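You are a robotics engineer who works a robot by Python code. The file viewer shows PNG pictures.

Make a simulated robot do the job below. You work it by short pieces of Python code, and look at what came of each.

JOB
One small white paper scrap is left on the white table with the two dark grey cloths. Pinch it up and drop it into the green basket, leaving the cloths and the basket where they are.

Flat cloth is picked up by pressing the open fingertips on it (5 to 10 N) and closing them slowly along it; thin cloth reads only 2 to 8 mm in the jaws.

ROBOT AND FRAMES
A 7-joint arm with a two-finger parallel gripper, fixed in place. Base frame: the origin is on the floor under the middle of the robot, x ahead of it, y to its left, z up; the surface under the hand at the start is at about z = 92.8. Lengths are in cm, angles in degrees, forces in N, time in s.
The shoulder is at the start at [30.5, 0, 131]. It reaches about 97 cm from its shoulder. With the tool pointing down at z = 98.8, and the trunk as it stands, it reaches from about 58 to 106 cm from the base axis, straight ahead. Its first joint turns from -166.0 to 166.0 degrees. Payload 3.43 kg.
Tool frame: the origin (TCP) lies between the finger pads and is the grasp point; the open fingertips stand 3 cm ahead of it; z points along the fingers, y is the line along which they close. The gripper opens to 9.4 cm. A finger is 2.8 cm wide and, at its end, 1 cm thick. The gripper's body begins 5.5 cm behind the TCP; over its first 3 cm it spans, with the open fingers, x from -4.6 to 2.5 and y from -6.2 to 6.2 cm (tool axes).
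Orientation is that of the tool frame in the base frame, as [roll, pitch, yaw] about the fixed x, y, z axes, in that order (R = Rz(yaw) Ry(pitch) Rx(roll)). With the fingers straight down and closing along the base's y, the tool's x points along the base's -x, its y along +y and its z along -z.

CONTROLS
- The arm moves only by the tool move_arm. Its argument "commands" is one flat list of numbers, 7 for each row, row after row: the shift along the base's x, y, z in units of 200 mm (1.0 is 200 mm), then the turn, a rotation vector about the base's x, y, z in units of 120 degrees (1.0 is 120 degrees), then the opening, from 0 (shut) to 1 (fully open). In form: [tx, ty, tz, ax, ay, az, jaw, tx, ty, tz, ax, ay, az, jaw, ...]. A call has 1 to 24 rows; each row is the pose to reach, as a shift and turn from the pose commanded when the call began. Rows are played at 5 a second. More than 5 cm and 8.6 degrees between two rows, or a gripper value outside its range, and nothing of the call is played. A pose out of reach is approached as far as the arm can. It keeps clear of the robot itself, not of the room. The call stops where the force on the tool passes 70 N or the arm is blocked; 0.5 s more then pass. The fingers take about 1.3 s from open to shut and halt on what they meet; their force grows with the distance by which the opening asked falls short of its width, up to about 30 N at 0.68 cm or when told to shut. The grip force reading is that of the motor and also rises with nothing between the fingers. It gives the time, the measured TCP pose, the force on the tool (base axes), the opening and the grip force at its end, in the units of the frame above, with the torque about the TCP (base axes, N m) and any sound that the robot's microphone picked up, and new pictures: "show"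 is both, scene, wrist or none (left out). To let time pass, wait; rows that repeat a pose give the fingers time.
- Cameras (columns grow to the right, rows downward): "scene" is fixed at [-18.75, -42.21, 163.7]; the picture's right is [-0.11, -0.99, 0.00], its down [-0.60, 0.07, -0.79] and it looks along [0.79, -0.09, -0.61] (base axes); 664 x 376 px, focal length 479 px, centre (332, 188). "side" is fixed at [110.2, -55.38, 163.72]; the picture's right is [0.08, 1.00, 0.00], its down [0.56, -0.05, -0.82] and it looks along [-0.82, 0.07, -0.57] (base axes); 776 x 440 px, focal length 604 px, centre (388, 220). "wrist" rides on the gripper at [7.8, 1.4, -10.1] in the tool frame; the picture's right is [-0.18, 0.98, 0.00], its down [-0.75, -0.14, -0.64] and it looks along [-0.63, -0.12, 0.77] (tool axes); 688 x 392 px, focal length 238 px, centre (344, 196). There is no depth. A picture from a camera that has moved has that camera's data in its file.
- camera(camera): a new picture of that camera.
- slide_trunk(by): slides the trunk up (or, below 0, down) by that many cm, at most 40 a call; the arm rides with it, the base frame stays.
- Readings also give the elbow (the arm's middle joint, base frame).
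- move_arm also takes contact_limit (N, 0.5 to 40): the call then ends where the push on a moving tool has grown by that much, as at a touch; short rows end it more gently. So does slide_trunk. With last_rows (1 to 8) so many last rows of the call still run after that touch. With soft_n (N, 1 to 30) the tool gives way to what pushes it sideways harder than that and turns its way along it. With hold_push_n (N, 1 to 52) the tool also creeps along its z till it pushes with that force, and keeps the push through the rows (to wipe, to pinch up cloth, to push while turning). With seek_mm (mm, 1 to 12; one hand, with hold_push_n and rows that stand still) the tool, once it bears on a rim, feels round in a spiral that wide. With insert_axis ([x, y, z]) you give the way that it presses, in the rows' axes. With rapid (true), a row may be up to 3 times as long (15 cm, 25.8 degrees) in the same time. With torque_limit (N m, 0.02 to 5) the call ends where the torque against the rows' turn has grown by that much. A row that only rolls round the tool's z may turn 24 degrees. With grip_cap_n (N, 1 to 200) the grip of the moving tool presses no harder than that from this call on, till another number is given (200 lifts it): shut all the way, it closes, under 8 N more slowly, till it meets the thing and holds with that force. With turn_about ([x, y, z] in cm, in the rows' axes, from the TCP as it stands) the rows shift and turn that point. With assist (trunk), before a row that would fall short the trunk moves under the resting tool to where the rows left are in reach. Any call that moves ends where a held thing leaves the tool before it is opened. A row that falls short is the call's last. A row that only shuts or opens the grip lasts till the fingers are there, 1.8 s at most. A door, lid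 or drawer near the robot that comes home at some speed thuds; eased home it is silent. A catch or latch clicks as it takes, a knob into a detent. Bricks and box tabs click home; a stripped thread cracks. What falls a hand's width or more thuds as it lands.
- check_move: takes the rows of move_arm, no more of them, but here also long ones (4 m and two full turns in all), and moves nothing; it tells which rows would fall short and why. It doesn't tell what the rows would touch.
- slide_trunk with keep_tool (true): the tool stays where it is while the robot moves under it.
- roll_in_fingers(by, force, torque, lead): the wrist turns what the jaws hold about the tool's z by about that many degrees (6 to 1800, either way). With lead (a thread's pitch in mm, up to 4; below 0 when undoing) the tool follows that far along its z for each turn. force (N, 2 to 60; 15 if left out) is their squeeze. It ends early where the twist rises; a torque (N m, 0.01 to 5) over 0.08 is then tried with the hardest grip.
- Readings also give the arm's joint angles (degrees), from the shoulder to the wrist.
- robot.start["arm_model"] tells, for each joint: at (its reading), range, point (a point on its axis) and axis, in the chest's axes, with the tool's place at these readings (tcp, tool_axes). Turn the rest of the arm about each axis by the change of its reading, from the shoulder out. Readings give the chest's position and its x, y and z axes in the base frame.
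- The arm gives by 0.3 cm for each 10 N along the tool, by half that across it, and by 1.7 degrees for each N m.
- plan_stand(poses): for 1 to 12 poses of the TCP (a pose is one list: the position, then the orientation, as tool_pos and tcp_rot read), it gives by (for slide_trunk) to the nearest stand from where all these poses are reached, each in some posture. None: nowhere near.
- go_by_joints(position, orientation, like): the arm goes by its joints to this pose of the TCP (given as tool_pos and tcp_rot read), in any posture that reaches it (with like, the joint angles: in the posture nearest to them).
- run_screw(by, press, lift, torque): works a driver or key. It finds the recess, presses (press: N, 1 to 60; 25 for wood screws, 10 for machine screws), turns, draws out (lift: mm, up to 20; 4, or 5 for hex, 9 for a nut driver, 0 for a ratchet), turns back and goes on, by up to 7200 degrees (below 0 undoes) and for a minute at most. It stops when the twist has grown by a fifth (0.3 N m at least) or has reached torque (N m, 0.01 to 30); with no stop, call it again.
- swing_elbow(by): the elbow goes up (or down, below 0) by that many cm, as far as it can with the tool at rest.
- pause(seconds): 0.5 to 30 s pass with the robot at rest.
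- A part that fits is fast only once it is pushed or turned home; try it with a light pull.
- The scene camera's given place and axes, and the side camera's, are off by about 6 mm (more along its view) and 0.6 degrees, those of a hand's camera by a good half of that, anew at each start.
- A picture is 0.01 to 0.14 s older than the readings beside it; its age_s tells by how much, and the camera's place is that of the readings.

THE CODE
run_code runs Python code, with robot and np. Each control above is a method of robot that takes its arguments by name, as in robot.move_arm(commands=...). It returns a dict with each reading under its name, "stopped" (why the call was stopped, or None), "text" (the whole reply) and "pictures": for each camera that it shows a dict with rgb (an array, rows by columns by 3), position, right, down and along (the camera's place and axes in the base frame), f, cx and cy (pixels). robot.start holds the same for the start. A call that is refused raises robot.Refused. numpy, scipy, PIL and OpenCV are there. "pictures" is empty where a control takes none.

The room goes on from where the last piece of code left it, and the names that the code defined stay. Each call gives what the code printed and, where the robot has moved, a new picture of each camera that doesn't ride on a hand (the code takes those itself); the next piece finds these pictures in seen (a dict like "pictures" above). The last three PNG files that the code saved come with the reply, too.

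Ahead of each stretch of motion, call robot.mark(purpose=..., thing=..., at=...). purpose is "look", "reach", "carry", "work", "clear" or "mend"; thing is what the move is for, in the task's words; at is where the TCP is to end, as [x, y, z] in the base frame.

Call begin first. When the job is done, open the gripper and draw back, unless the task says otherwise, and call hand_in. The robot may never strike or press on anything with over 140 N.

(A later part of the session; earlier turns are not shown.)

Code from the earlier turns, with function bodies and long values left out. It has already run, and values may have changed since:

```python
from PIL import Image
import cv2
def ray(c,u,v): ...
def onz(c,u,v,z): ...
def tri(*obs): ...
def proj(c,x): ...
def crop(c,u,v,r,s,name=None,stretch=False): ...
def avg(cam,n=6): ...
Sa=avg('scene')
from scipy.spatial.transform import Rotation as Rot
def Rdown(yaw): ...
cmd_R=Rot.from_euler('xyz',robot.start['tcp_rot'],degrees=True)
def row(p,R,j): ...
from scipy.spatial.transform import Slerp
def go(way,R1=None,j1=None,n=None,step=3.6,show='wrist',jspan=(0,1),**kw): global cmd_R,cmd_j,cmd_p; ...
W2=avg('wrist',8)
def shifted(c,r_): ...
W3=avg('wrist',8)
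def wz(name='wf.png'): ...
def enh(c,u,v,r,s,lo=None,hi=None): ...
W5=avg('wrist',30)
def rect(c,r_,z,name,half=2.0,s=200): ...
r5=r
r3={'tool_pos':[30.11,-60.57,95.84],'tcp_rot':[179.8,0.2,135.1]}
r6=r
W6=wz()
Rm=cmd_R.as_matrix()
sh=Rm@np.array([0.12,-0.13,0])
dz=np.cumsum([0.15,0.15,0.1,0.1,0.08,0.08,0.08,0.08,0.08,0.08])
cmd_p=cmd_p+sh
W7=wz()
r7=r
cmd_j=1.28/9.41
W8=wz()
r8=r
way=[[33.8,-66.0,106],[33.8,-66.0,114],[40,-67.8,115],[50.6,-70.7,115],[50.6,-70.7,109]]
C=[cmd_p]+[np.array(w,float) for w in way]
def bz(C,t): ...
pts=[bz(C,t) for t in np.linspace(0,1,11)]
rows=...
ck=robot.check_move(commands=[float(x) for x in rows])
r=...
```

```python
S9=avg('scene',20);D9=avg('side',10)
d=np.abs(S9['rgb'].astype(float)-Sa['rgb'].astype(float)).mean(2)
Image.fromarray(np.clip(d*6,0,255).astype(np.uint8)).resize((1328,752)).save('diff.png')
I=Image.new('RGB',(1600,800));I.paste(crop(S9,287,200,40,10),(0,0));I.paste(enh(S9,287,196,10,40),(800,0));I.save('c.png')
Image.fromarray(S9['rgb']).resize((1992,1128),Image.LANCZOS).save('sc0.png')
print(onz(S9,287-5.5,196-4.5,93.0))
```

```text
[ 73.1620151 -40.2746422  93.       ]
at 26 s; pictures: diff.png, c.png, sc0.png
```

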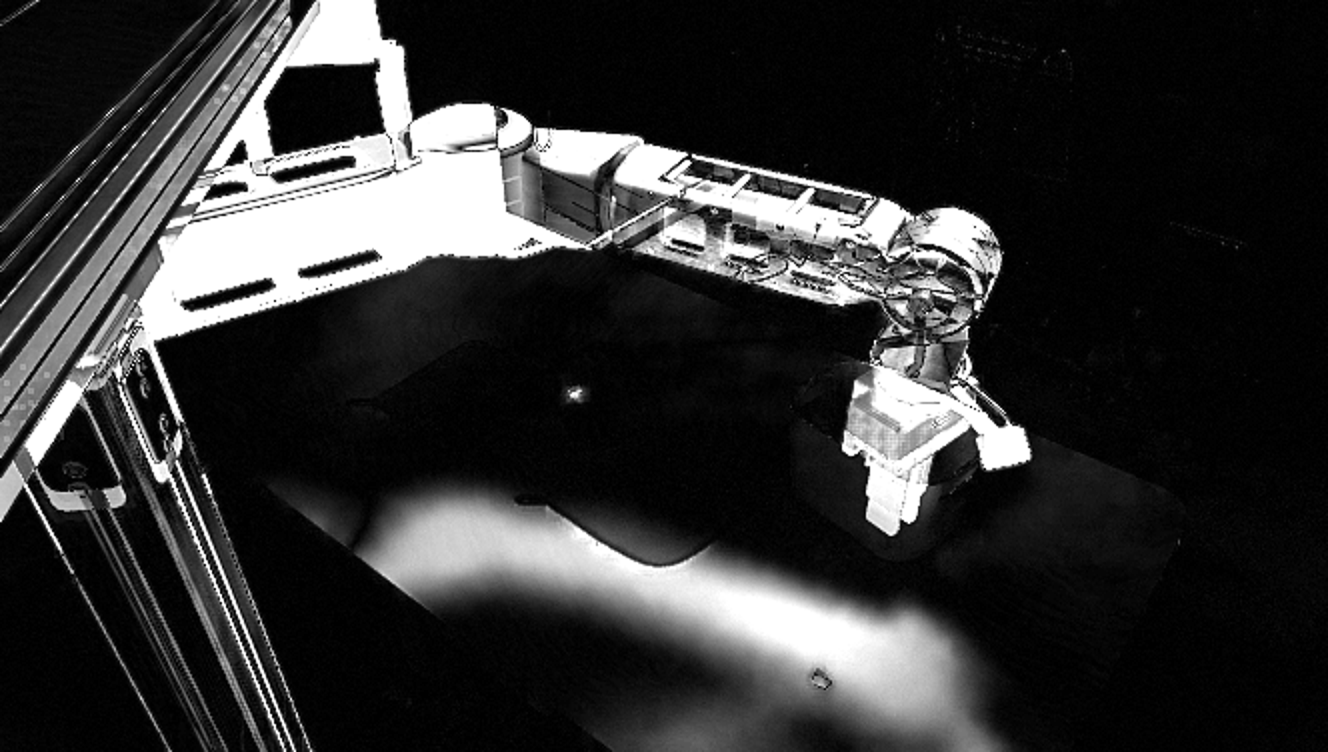

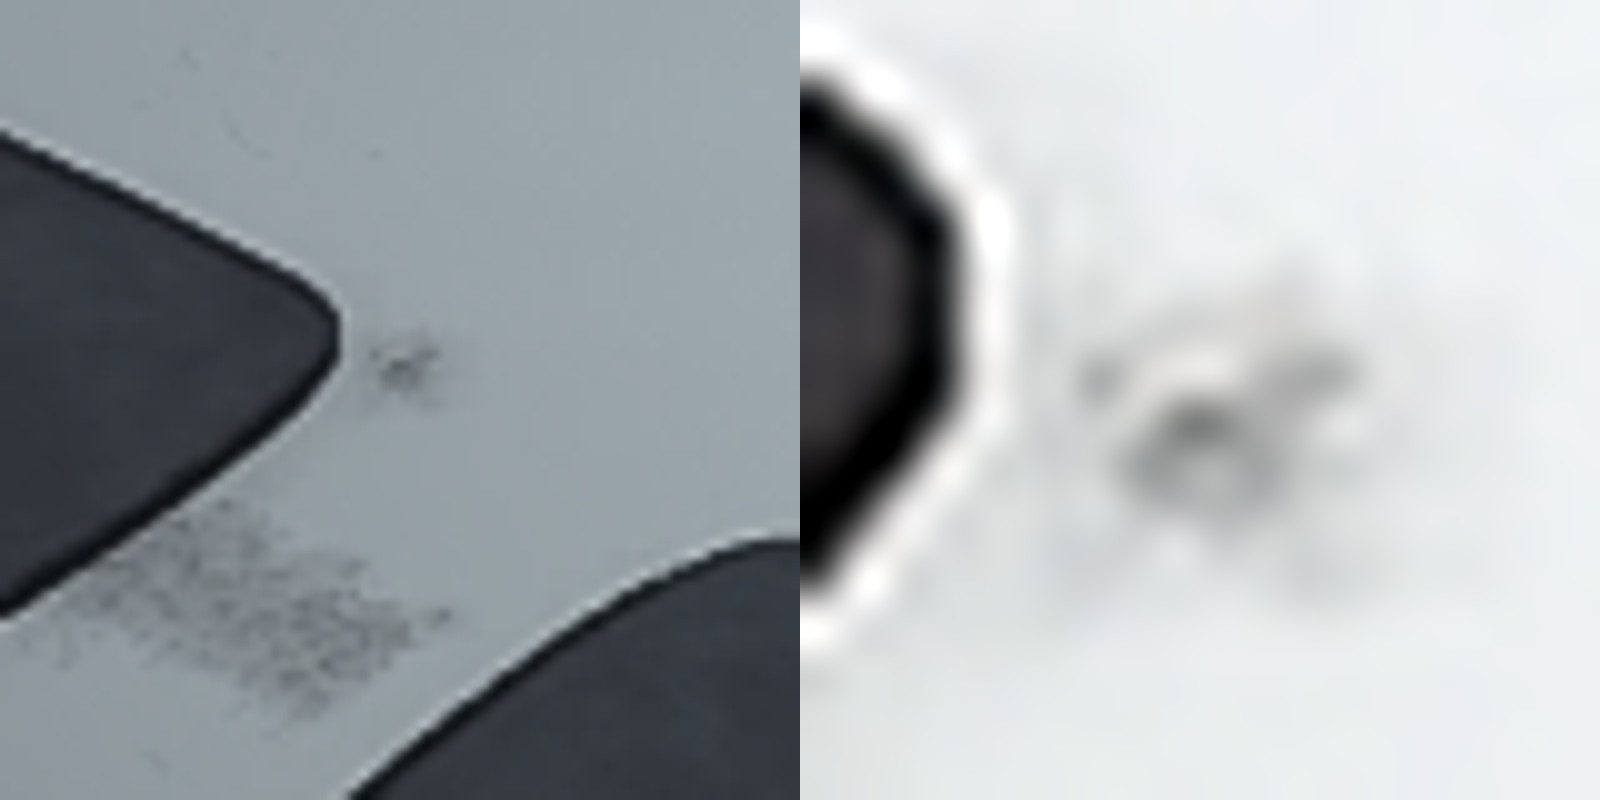

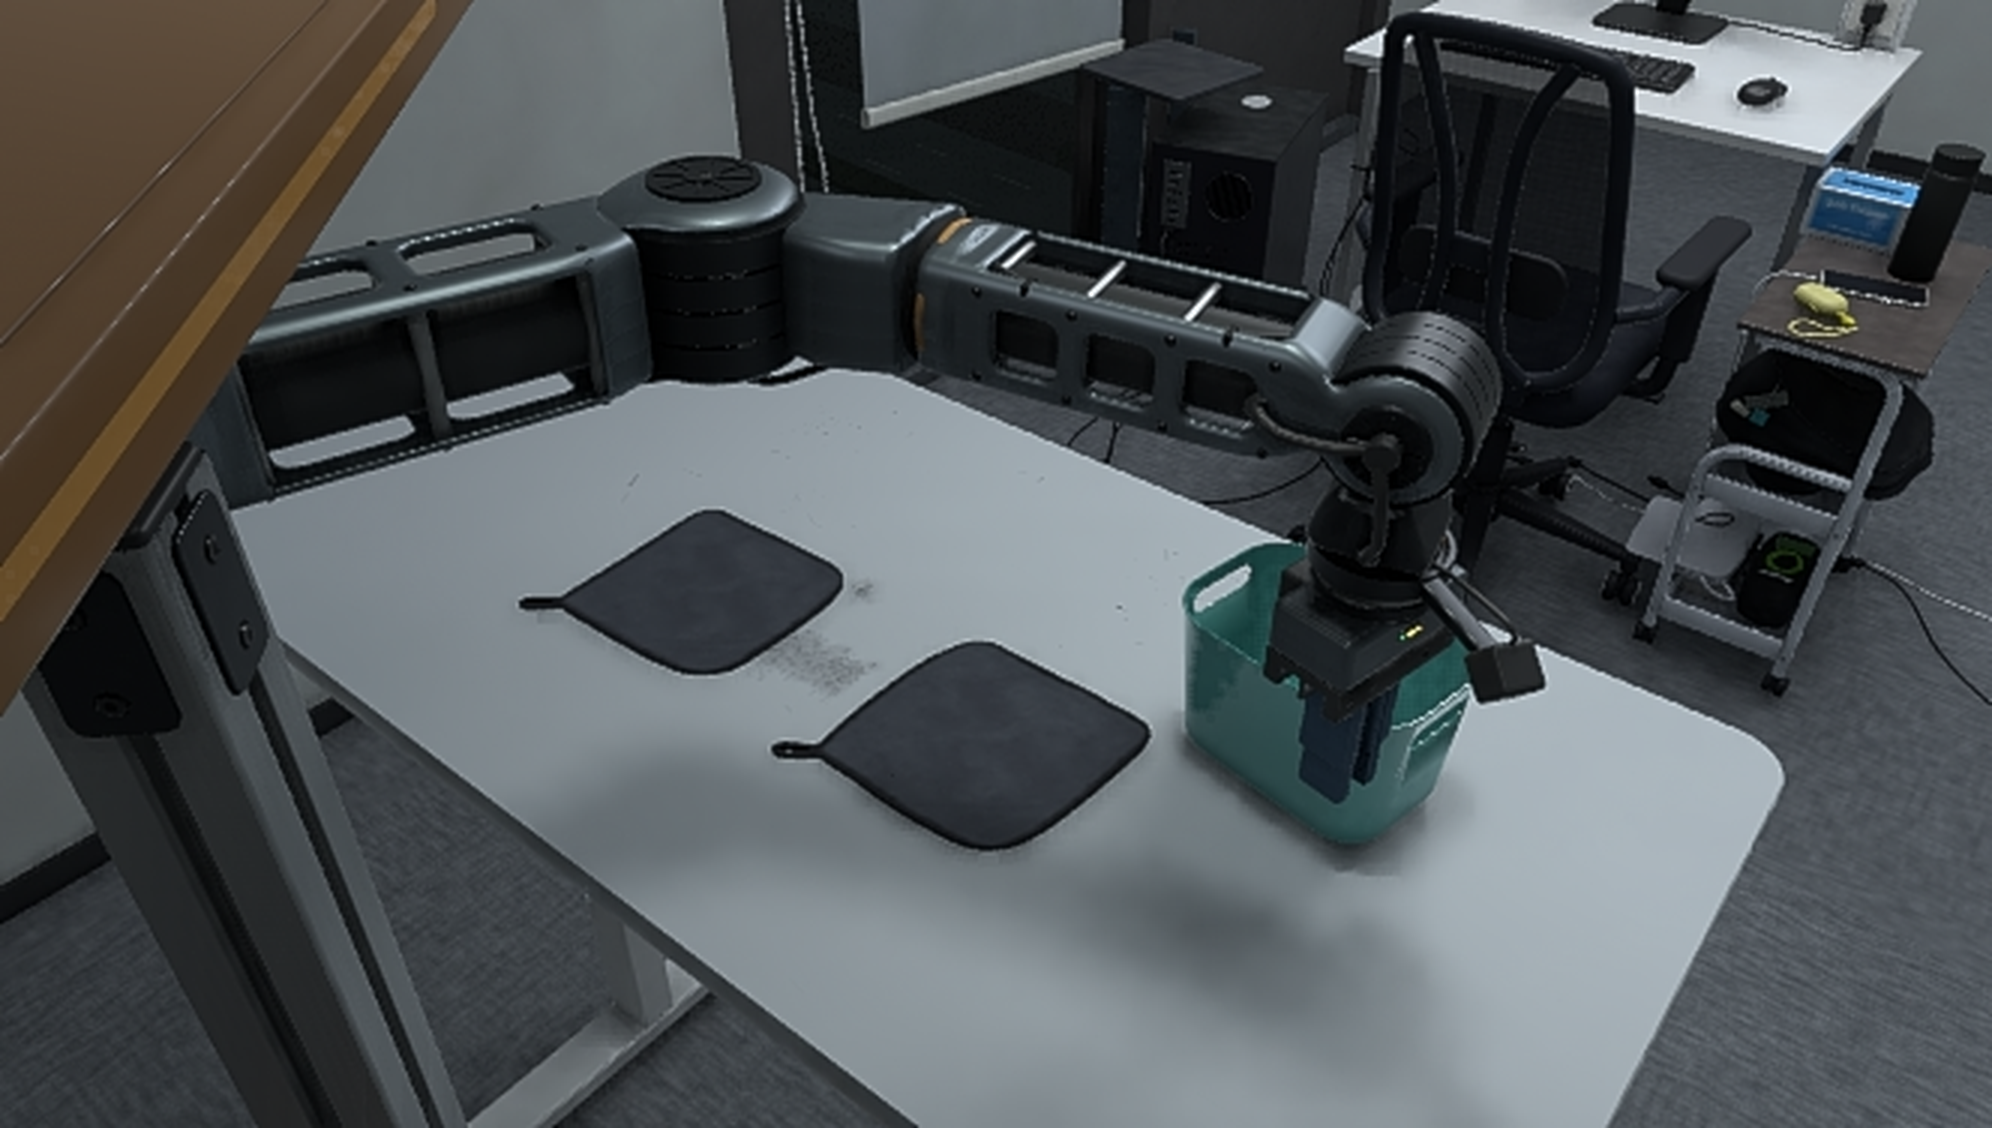

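```python
print('cloth corner',onz(S9,281-5.5,193-4.5,93.1),'table edge',[onz(S9,u/3-5.5,v/3-4.5,92.8).round(0) for u,v in [(660,283),(1100,460),(1780,760),(220,480)]])
R1=Rdown(-45)
way=[[48,-56,112],[72,-41,110],[73.1,-40.3,100.5]]
C=[cmd_p]+[np.array(w,float) for w in way]
sl=Slerp([0,1],Rot.concatenate([cmd_R,R1]));rows=[]
for t in np.linspace(0.1,1,10): rows+=row(bz(C,t),sl(t),0.3)
ck=robot.check_move(commands=[float(x) for x in rows]);print(ck['text'])
if 'every row is in reach' in ck['text']:
    robot.mark(purpose='mend',thing='white paper scrap',at=[73.1,-40.3,100.5])
    r=go(way,R1,0.45,n=19,jspan=(0,0.6),grip_cap_n=10)
    r10=r;W10=avg('wrist',20)
    Image.fromarray(W10['rgb']).resize((1376,784),Image.LANCZOS).save('w1.png')
    rect(shifted(W10,0),r10,93.0,'',half=4,s=100).save('rect.png')
```

```text
cloth corner [ 74.38278977 -38.86647558  93.1       ] table edge [array([131., -20.,  93.]), array([ 90., -62.,  93.]), array([  47., -103.,   93.]), array([96., 16., 93.])]
every row is in reach
t: 30.7
tool_pos: [72.95, -40.32, 100.5]
tcp_rot: [-179.9, 0.0, 135.1]
ft_force: [-0.4, -0.6, 0.3]
torque: [-0.01, 0.01, 0.02]
width: 4.21
finger_force: 0.1
joint angles: [1.5, 83.3, 98.6, 89.6, -83.2, -81.4, -47.3]
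elbow: [70.39, -4.81, 126.92]
joints allow a turn about the tool's z of: [220.0, -140.0]
trunk travel left (down, up): [-43.5, 5.5]
chest position: [30.61, -0.1, 132.11]
chest axes: [[1.0, 0.0, -0.0016], [0.0, 1.0, 0.0004], [0.0016, -0.0004, 1.0]]
at 31 s; pictures: scene, side, w1.png, rect.png
```

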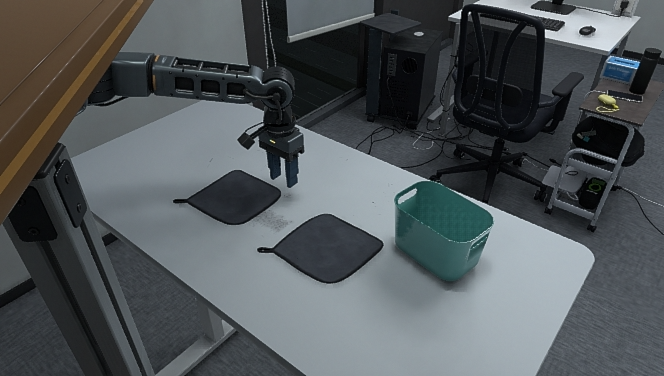

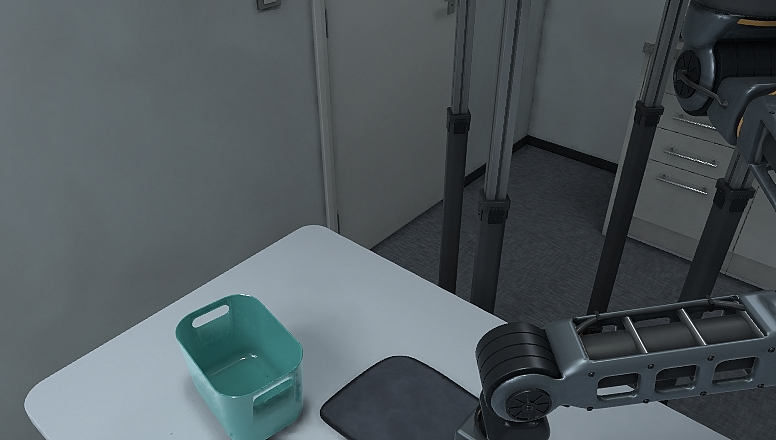

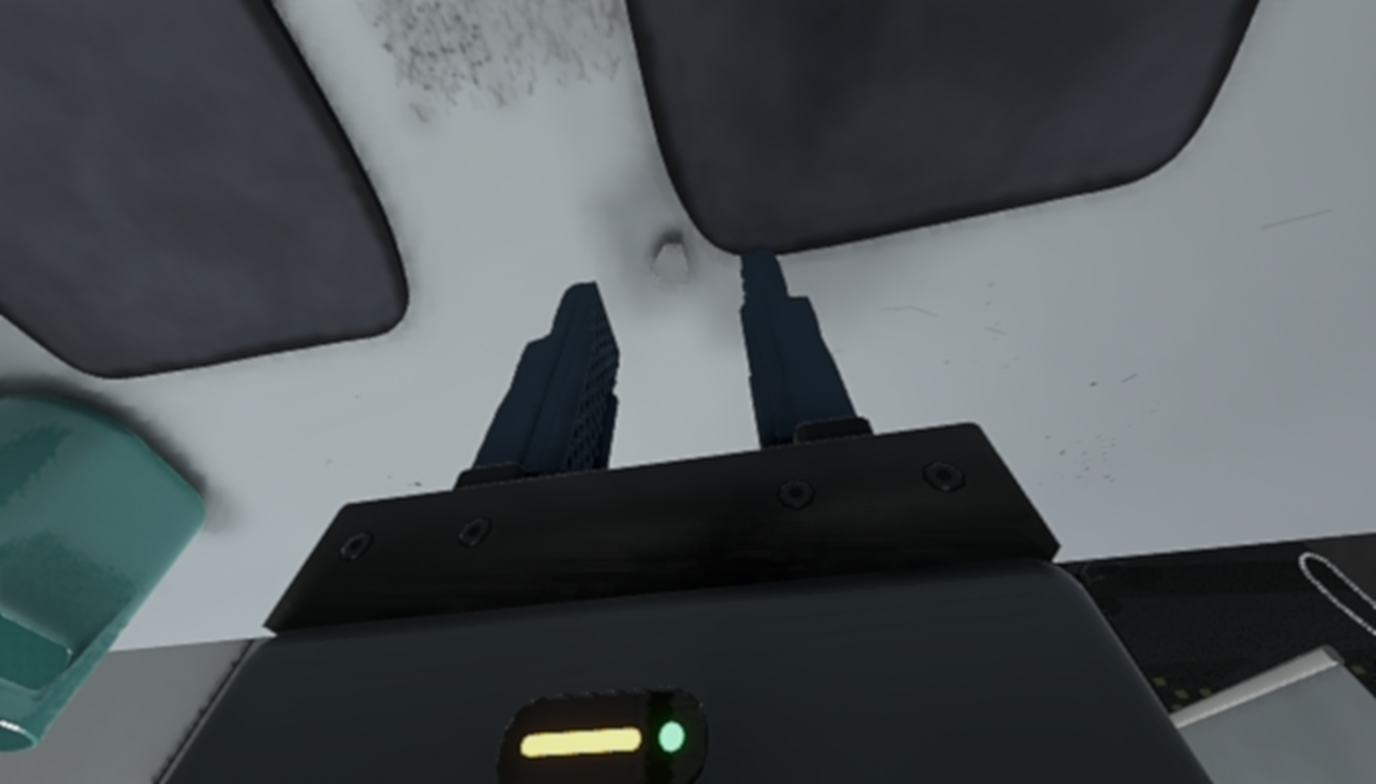

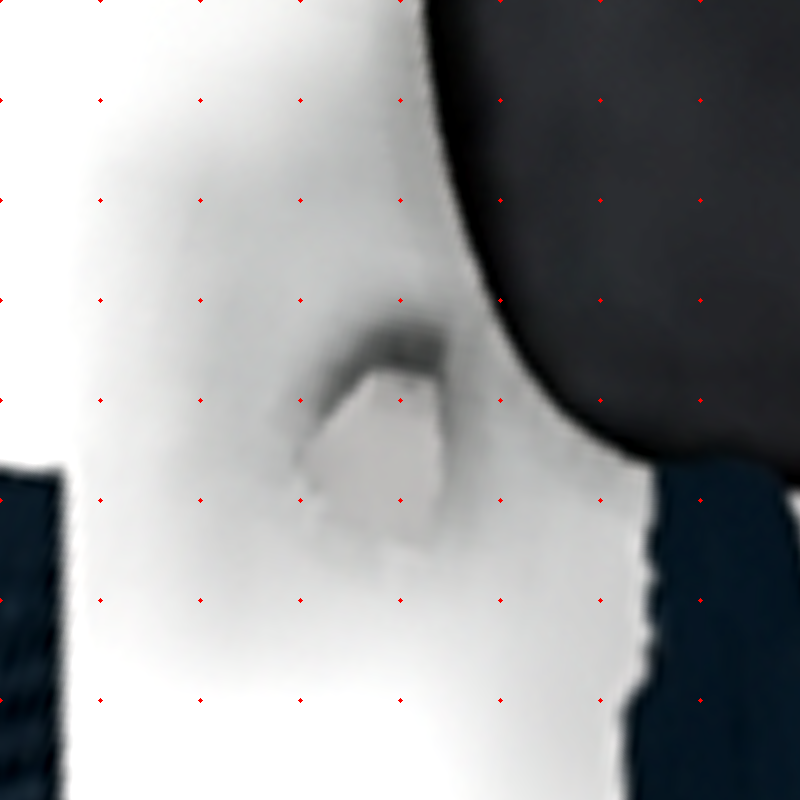

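```python
W10=avg('wrist',40);S10=avg('scene',30)
def enh2(c,u,v,r,s,lo,hi):
    g=c['rgb'][v-r:v+r,u-r:u+r].astype(np.float32)
    g=cv2.resize(g,None,fx=s,fy=s,interpolation=cv2.INTER_LANCZOS4)
    return Image.fromarray(np.clip((g-lo)/(hi-lo)*255,0,255).astype(np.uint8))
def avgf(cam,n):
    L=[robot.camera(camera=cam)['pictures'][cam] for i in range(n)]
    c=dict(L[0]);A=np.array([l['rgb'].astype(float) for l in L]);c['rgb']=A.mean(0);return c
Wf=avgf('wrist',40)
p=Wf['rgb'][120:142,326:346];print(p.min((0,1)),p.max((0,1)),np.median(p,(0,1)))
m=np.median(p,(0,1))
I=Image.new('RGB',(1800,1200))
I.paste(enh2(Wf,336,129,20,15,m-50,m+25),(0,0));I.paste(enh2(Wf,336,129,20,15,m-14,m+12),(600,0))
rb=Wf['rgb'][109:149,316:356];rb=rb[...,0]/rb[...,2];rb=cv2.resize(rb,None,fx=15,fy=15,interpolation=cv2.INTER_CUBIC)
I.paste(Image.fromarray(np.clip((rb-np.percentile(rb,10))/(np.percentile(rb,99.5)-np.percentile(rb,10))*255,0,255).astype(np.uint8)),(1200,0))
m2=np.median(S10['rgb'][190:202,283:294],(0,1))
I.paste(enh2(S10,287,196,10,30,m2-40,m2+20),(0,600))
m2=np.median(S9['rgb'][190:202,283:294],(0,1))
I.paste(enh2(S9,287,196,10,30,m2-40,m2+20),(600,600))
I.paste(rect(shifted(W10,0),r10,93.0,'',half=1.5,s=200),(1200,600))
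I.save('c.png')
```

```text
[49.7   53.4   55.425] [129.35  135.6   138.425] [118.2875 123.075  125.6375]
at 31 s; pictures: c.png
```

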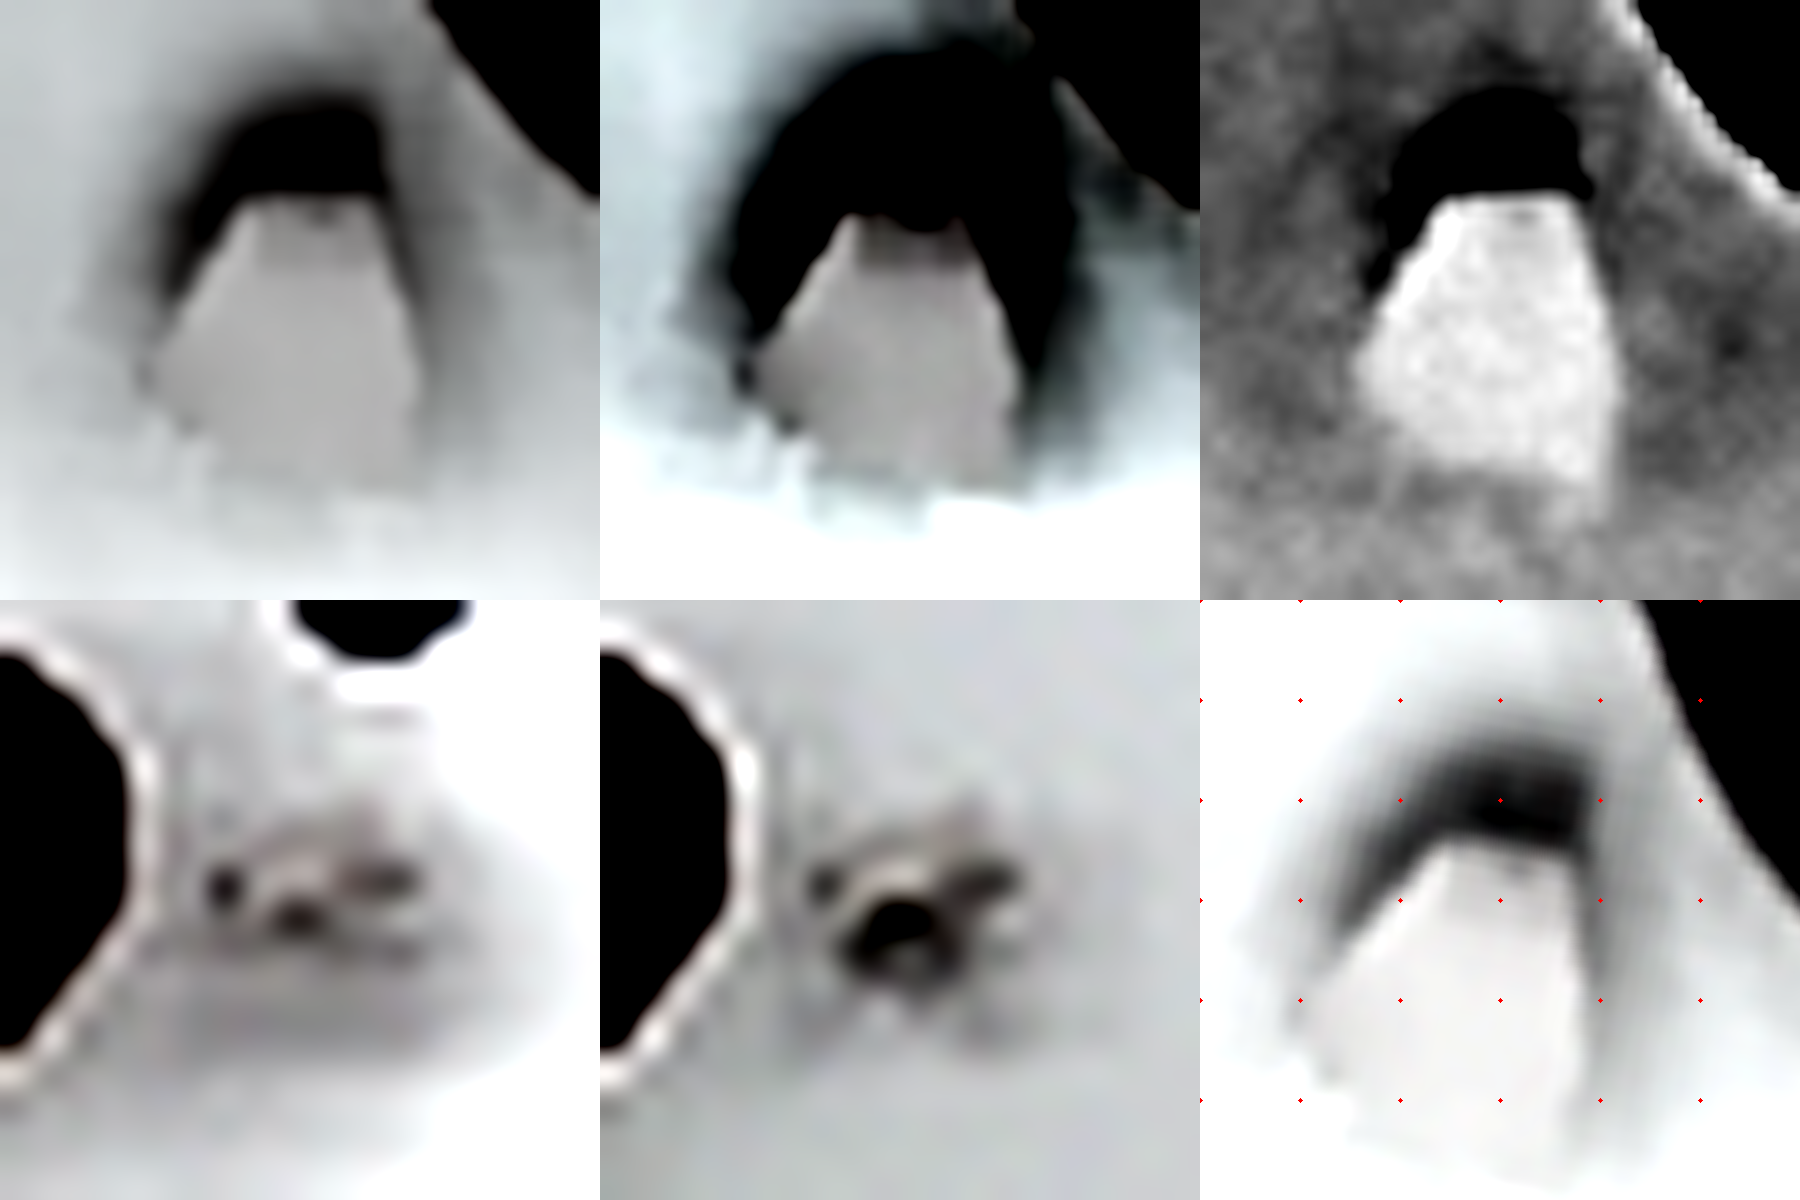

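```python
def rectraw(c,r_,z,half=1.5,s=200,ctr=(0,0)):
    tp=np.array(r_['tool_pos']);Rm=Rot.from_euler('xyz',r_['tcp_rot'],degrees=True).as_matrix()
    g=np.arange(-half,half,1/s);Y,X=np.meshgrid(g+ctr[1],-g+ctr[0])
    Pw=tp[None,None]+X[...,None]*Rm[:,0]+Y[...,None]*Rm[:,1];Pw[...,2]=z
    d=Pw-c['position'];zz=d@c['along']
    u=c['cx']+c['f']*(d@c['right'])/zz;v=c['cy']+c['f']*(d@c['down'])/zz
    return cv2.remap(c['rgb'].astype(np.float32),(u-.5).astype(np.float32),(v-.5).astype(np.float32),cv2.INTER_CUBIC)
def rbimg(im,lo=0.0,hi=0.06):
    rb=im[...,0]/im[...,2];rb=cv2.GaussianBlur(rb,(0,0),5)
    med=np.median(rb[:60,200:400]) if False else np.median(rb)
    o=np.clip((rb-med+0.015)/0.075*255,0,255).astype(np.uint8);o=np.dstack([o]*3).copy()
    for k in range(0,o.shape[0],100):
        for l in range(0,o.shape[0],100): cv2.circle(o,(k,l),2,(255,0,0),-1)
    return Image.fromarray(o)
r2={'tool_pos':[30.15,-60.64,97.18],'tcp_rot':[179.7,0.1,135.1]}
I=Image.new('RGB',(1800,1200))
for i,(c,r_,ctr) in enumerate([(W2,r2,(0,0)),(W3,r3,(0,0)),(W5,r5,(0,0)),(W6,r6,(0,0)),(W7,r7,(0,0)),(Wf,r10,(-.5,-.3))]):
    I.paste(rbimg(rectraw(shifted(c,0),r_,93.0,ctr=ctr)),((i%3)*600,(i//3)*600))
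I.save('c.png')
```

```text
at 31 s; pictures: c.png
```

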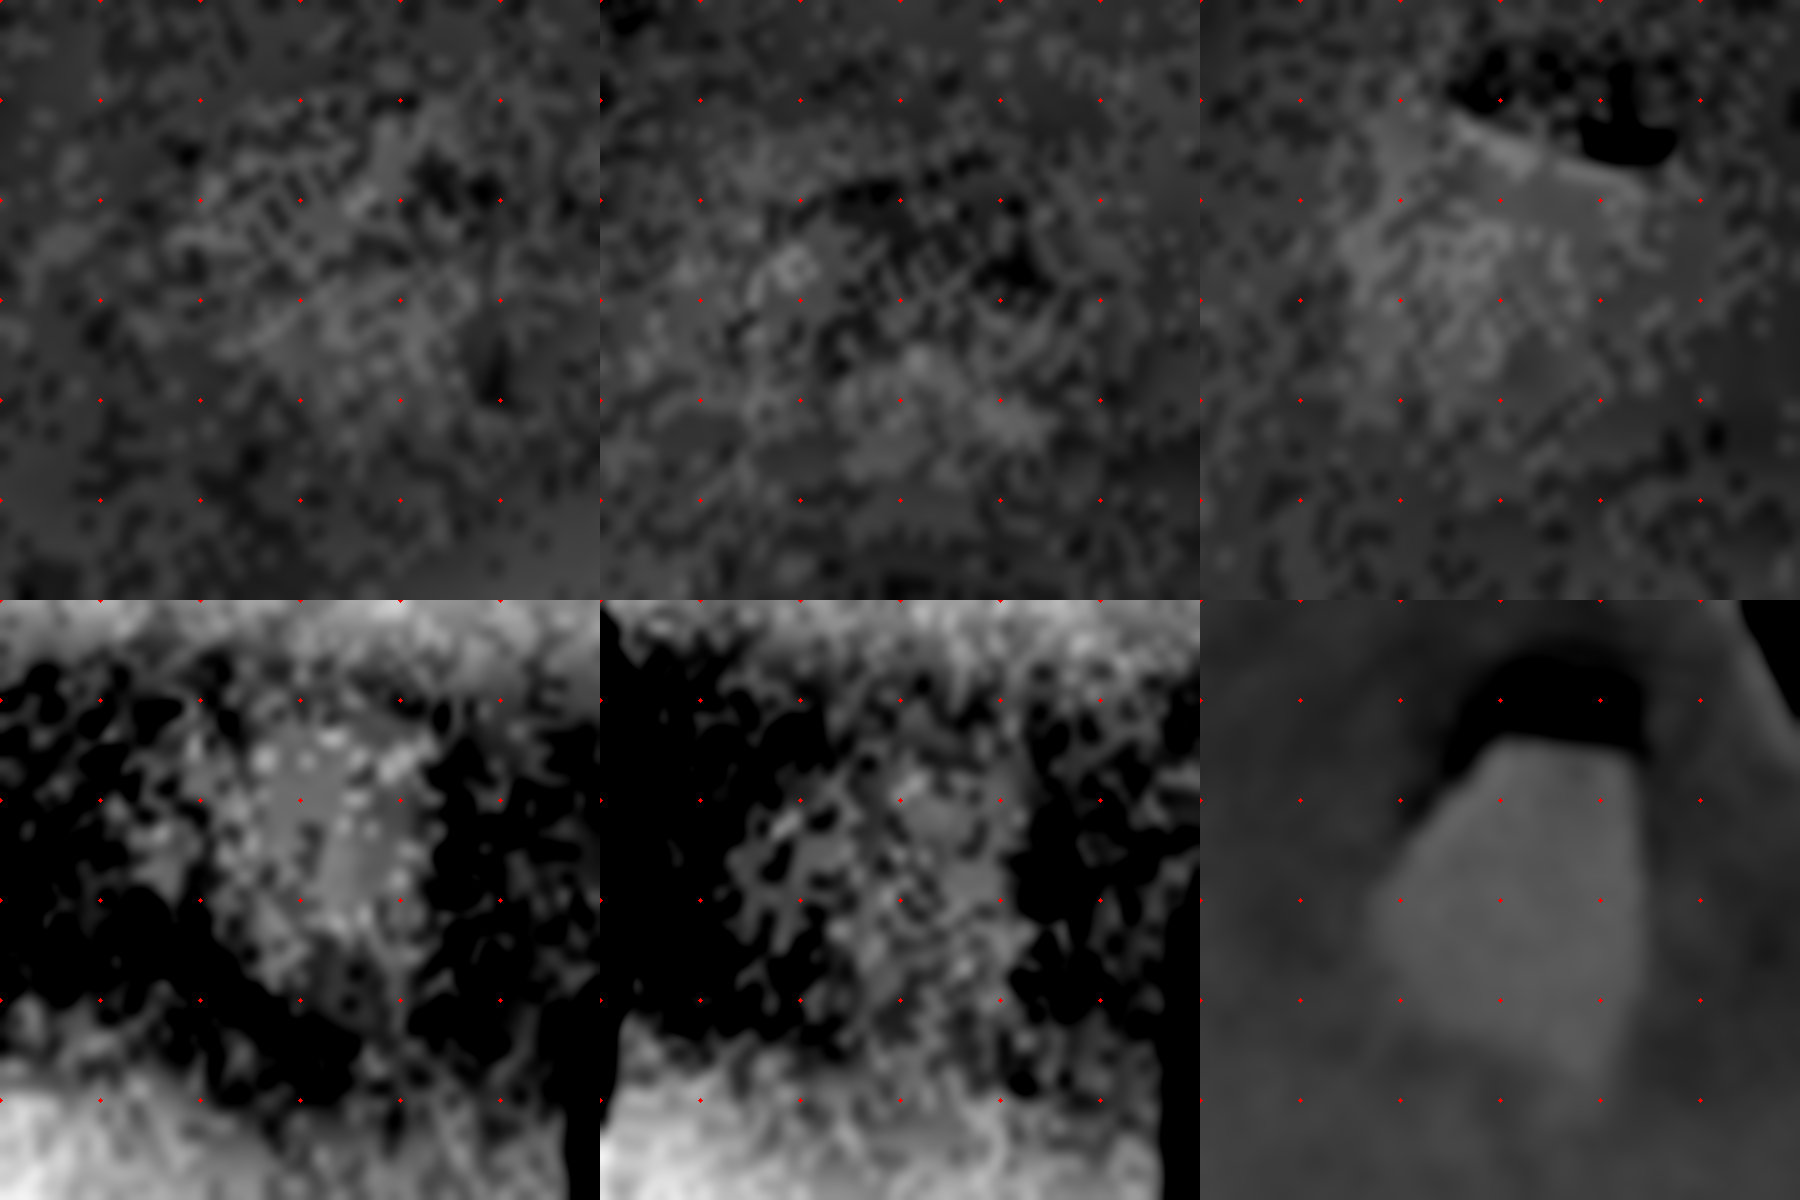

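```python
robot.mark(purpose='mend',thing='white paper scrap',at=[73.3,-41.5,95.85])
r=go([[73.45,-41.47,99.5],[73.45,-41.47,96.9]],Rdown(-70),2.4/9.41,n=8,jspan=(0,0.6))
r11=r;W11=avgf('wrist',40)
def view(c,r_,name='c.png',z=93.1):
    im=rectraw(shifted(c,0),r_,z,half=3,s=133.34,ctr=(0,0.14))
    m=np.median(im[300:500,330:470],(0,1))
    a=np.clip((im-(m-60))/90*255,0,255).astype(np.uint8).copy()
    rb=cv2.GaussianBlur(im[...,0]/im[...,2],(0,0),3);med=np.median(rb[300:500,330:470])
    b=np.dstack([np.clip((rb-med+0.035)/0.06*255,0,255).astype(np.uint8)]*3).copy()
    for o in (a,b):
        for k in range(7):
            for l in range(7): cv2.circle(o,(int(k*133.3),int(l*133.3)),2,(255,0,0),-1)
    Image.fromarray(np.hstack([a,b])).save(name)
view(W11,r11)
```

```text
t: 32.6
tool_pos: [73.56, -41.36, 97.03]
tcp_rot: [-179.6, 0.1, 110.0]
ft_force: [-0.3, -0.3, 0.0]
torque: [0.01, 0.01, -0.02]
width: 2.41
finger_force: 0.0
joint angles: [3.6, 81.3, 100.7, 85.3, -82.3, -78.5, -20.5]
elbow: [69.9, -6.15, 125.23]
joints allow a turn about the tool's z of: [190.0, -150.0]
trunk travel left (down, up): [-43.5, 5.5]
chest position: [30.71, -0.04, 131.81]
chest axes: [[1.0, 0.0, -0.0017], [0.0, 1.0, 0.0003], [0.0017, -0.0003, 1.0]]
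at 33 s; pictures: scene, side, c.png
```

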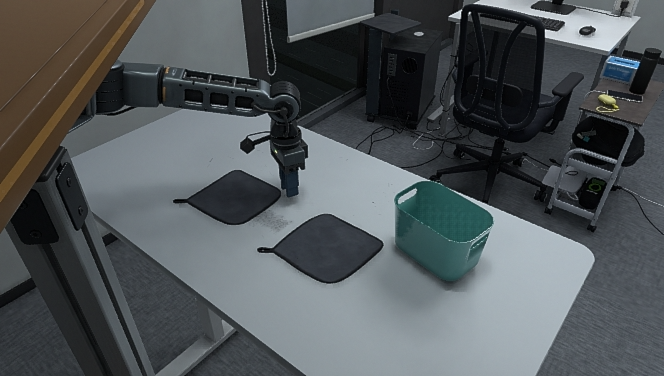

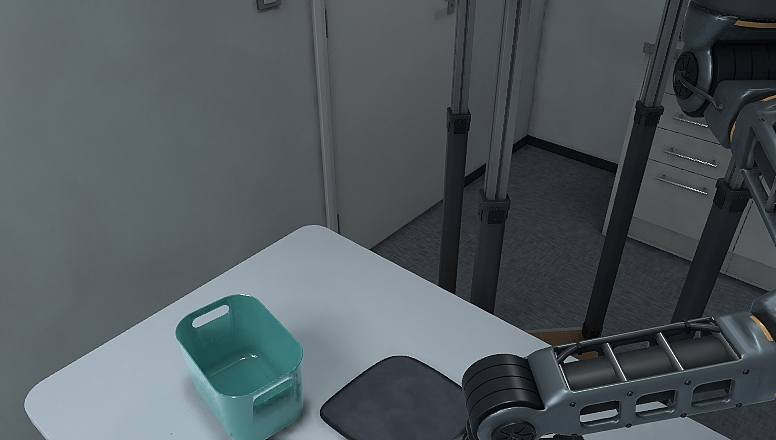

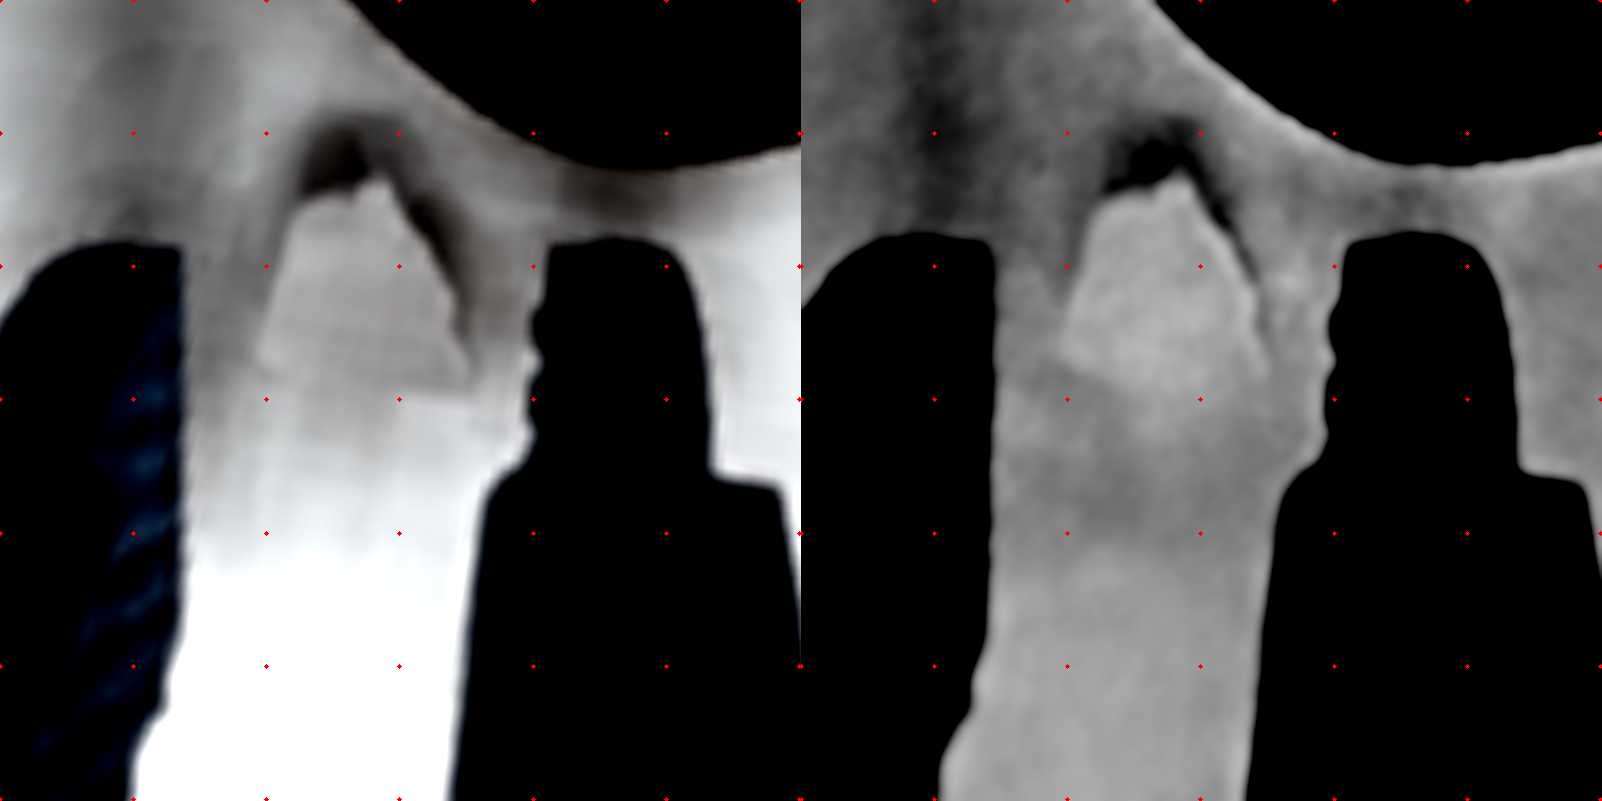

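```python
Rm=cmd_R.as_matrix()
sh=Rm@np.array([-0.03,-0.1,0]);sh[2]=0
rows=[]
dz=np.cumsum([0.25,0.3,0.25,0.15,0.1,0.08,0.08,0.08,0.08,0.08,0.08,0.08])
for i,d in enumerate(dz): rows+=row(cmd_p+sh*min(1,(i+1)/2)+[0,0,-d],cmd_R,cmd_j)
r=robot.move_arm(commands=[float(x) for x in rows],contact_limit=2.5,show='wrist')
print(r['text'])
cmd_p=cmd_p+sh;cmd_p[2]=r['tool_pos'][2]
r12=r;W12=avgf('wrist',40);view(W12,r12)
```

```text
t: 34.4
tool_pos: [73.37, -41.62, 95.82]
tcp_rot: [-179.7, 0.2, 110.2]
ft_force: [0.1, -0.7, 1.2]
torque: [0.05, -0.05, 0.02]
width: 2.41
finger_force: 0.3
joint angles: [4.1, 80.3, 101.1, 84.5, -81.4, -78.0, -20.5]
elbow: [69.76, -6.73, 124.16]
joints allow a turn about the tool's z of: [190.0, -170.0]
trunk travel left (down, up): [-43.5, 5.5]
chest position: [30.7, -0.03, 131.82]
chest axes: [[1.0, 0.0, -0.0016], [0.0, 1.0, 0.0003], [0.0016, -0.0003, 1.0]]
stopped in row 6: the force on the tool changed by as much as was asked; the commanded pose now lies on the row's line, as far along as the tool got
at 34 s; pictures: scene, side, c.png
```

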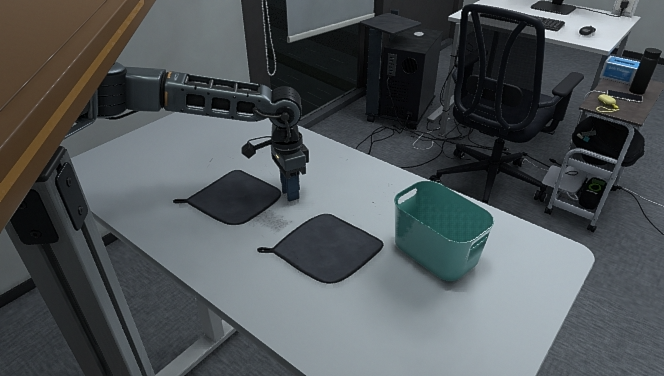

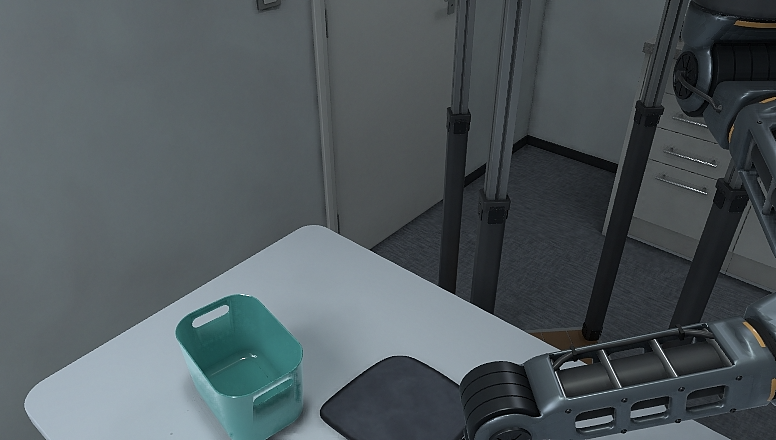

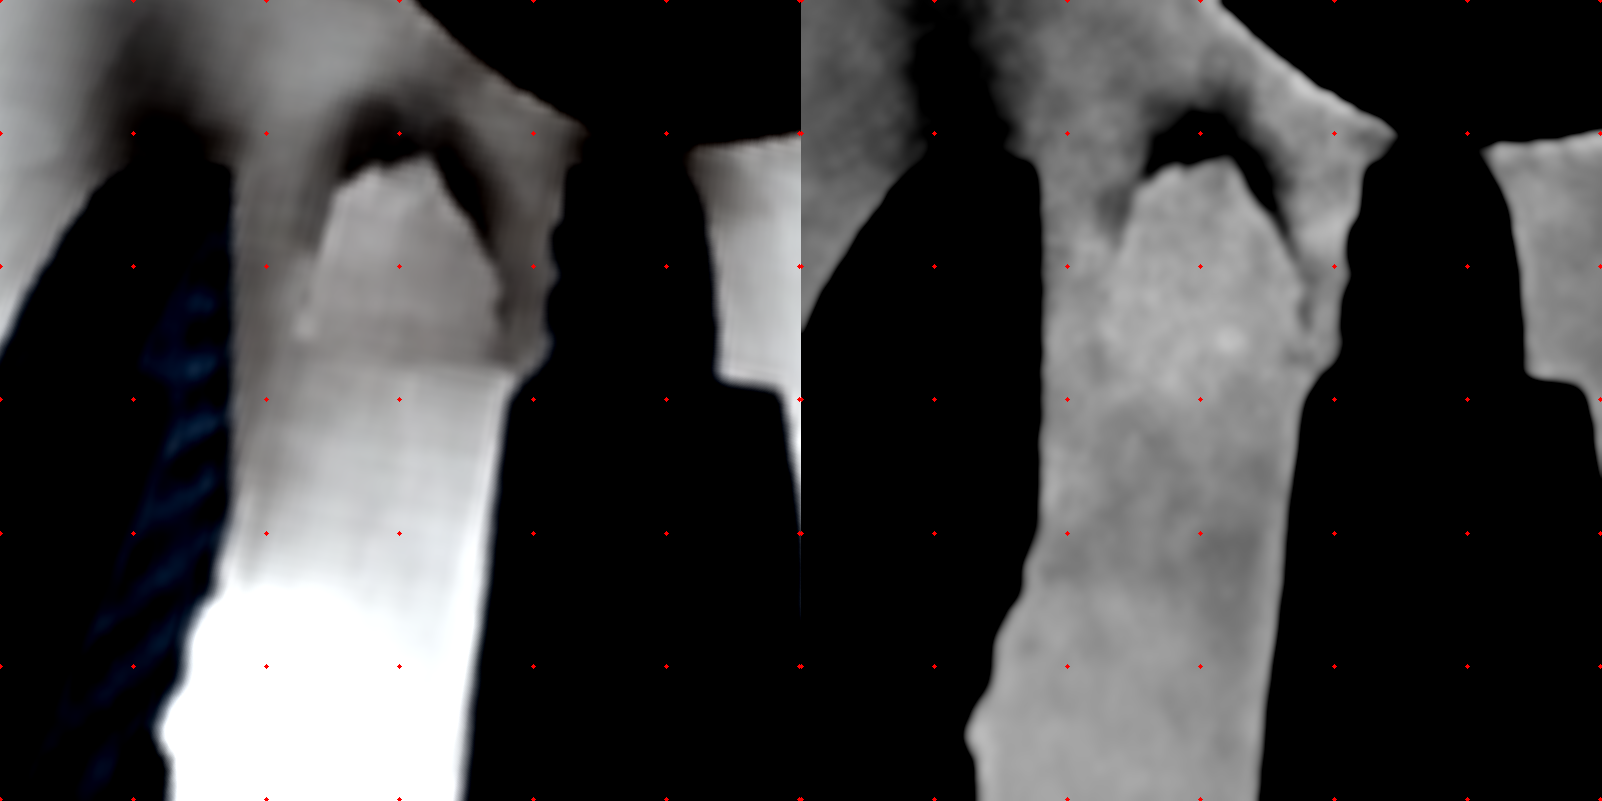

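```python
rows=[]
for w_ in [2.05,1.72,1.40,1.08]: rows+=[0,0,0.02/20,0,0,0,w_/9.41]
r=robot.move_arm(commands=rows,grip_cap_n=1,show='wrist');cmd_j=1.08/9.41
print(r['text'])
r13=r;W13=avgf('wrist',40);view(W13,r13)
```

```text
t: 35.9
tool_pos: [73.38, -41.6, 95.84]
tcp_rot: [-179.6, 0.0, 110.1]
ft_force: [0.4, 0.5, 1.4]
mean force: [0.11, 0.52, 0.51]
torque: [0.0, -0.03, -0.01]
width: 1.53
finger_force: 1.9
joint angles: [4.1, 80.3, 101.0, 84.4, -81.5, -78.1, -20.4]
elbow: [69.76, -6.73, 124.16]
joints allow a turn about the tool's z of: [190.0, -170.0]
trunk travel left (down, up): [-43.5, 5.5]
chest position: [30.7, -0.03, 131.82]
chest axes: [[1.0, 0.0, -0.0016], [0.0, 1.0, 0.0003], [0.0016, -0.0003, 1.0]]
at 36 s; pictures: scene, side, c.png
```

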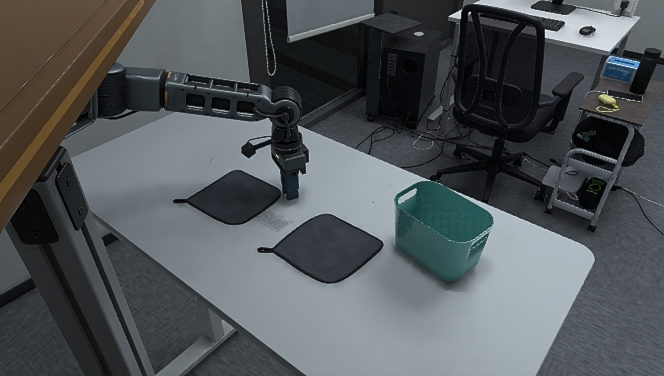

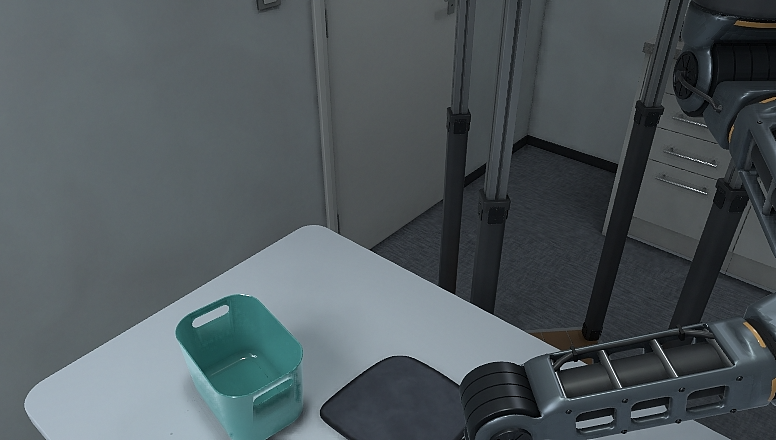

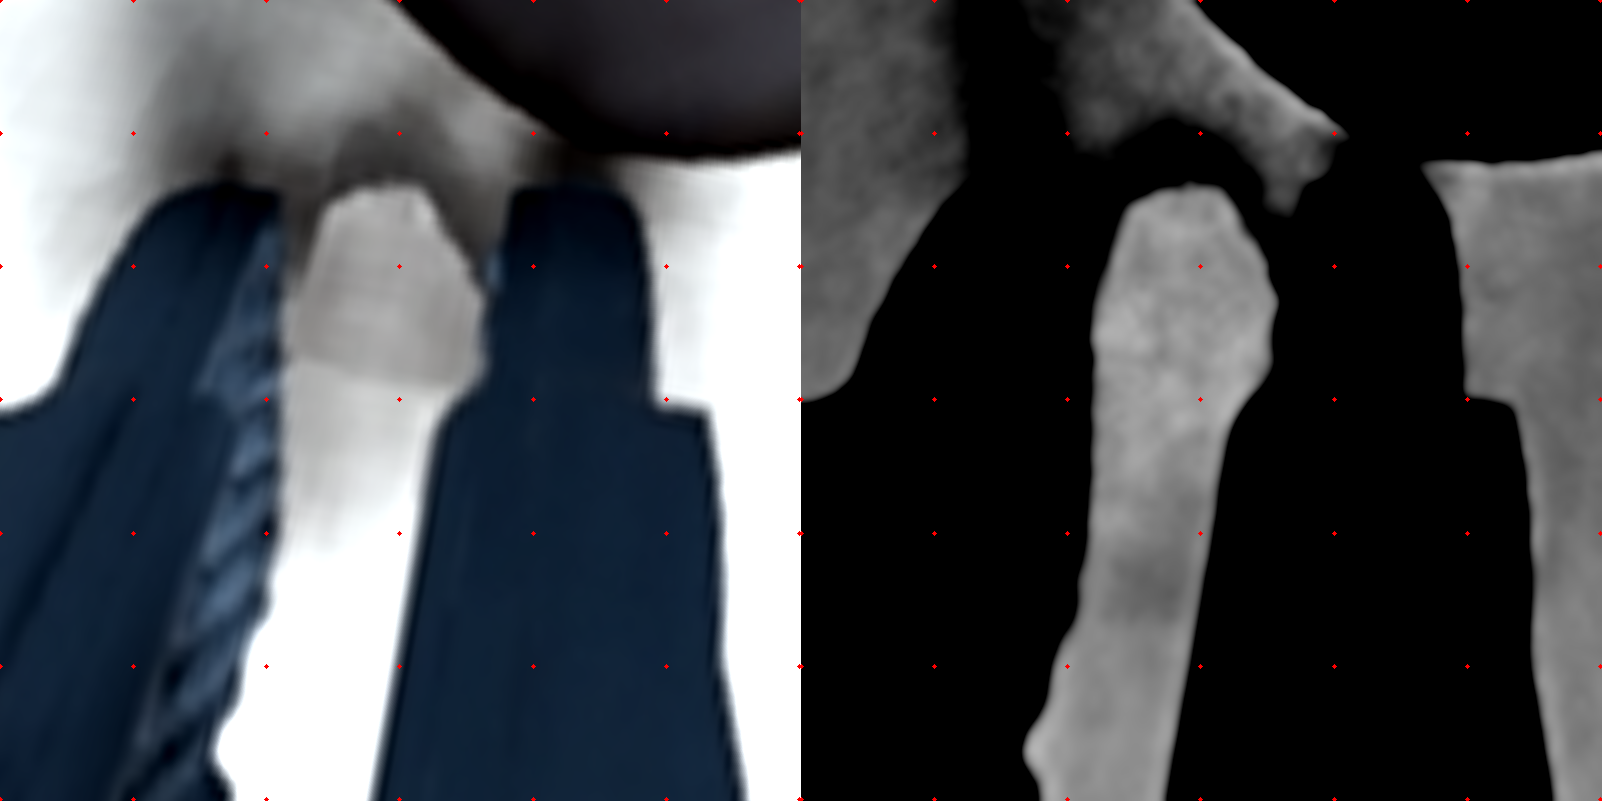

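```python
robot.mark(purpose='carry',thing='white paper scrap',at=[50.6,-70.7,103])
r=go([cmd_p+[0,0,2.0]],None,None,n=5)
r14=r;W14=avgf('wrist',30)
def raw(cs,name='c.png'):
    L=[]
    for c in cs:
        g=cv2.resize(c['rgb'][120:190,305:365].astype(np.float32),None,fx=10,fy=10,interpolation=cv2.INTER_CUBIC)
        m=np.median(g[200:300,250:330],(0,1))
        L.append(np.clip((g-(m-60))/100*255,0,255).astype(np.uint8))
    Image.fromarray(np.hstack(L)).save(name)
raw([W13,W14])
```

```text
t: 37.3
tool_pos: [73.41, -41.46, 97.81]
tcp_rot: [-179.5, 0.0, 110.1]
ft_force: [-0.4, -0.7, 0.2]
torque: [0.01, -0.02, 0.01]
width: 1.53
finger_force: 2.0
joint angles: [3.4, 81.5, 99.6, 85.8, -82.4, -79.7, -20.7]
elbow: [69.99, -6.15, 125.41]
joints allow a turn about the tool's z of: [190.0, -150.0]
trunk travel left (down, up): [-43.5, 5.5]
chest position: [30.71, -0.04, 131.81]
chest axes: [[1.0, 0.0, -0.0016], [0.0, 1.0, 0.0003], [0.0016, -0.0003, 1.0]]
at 37 s; pictures: scene, side, c.png
```

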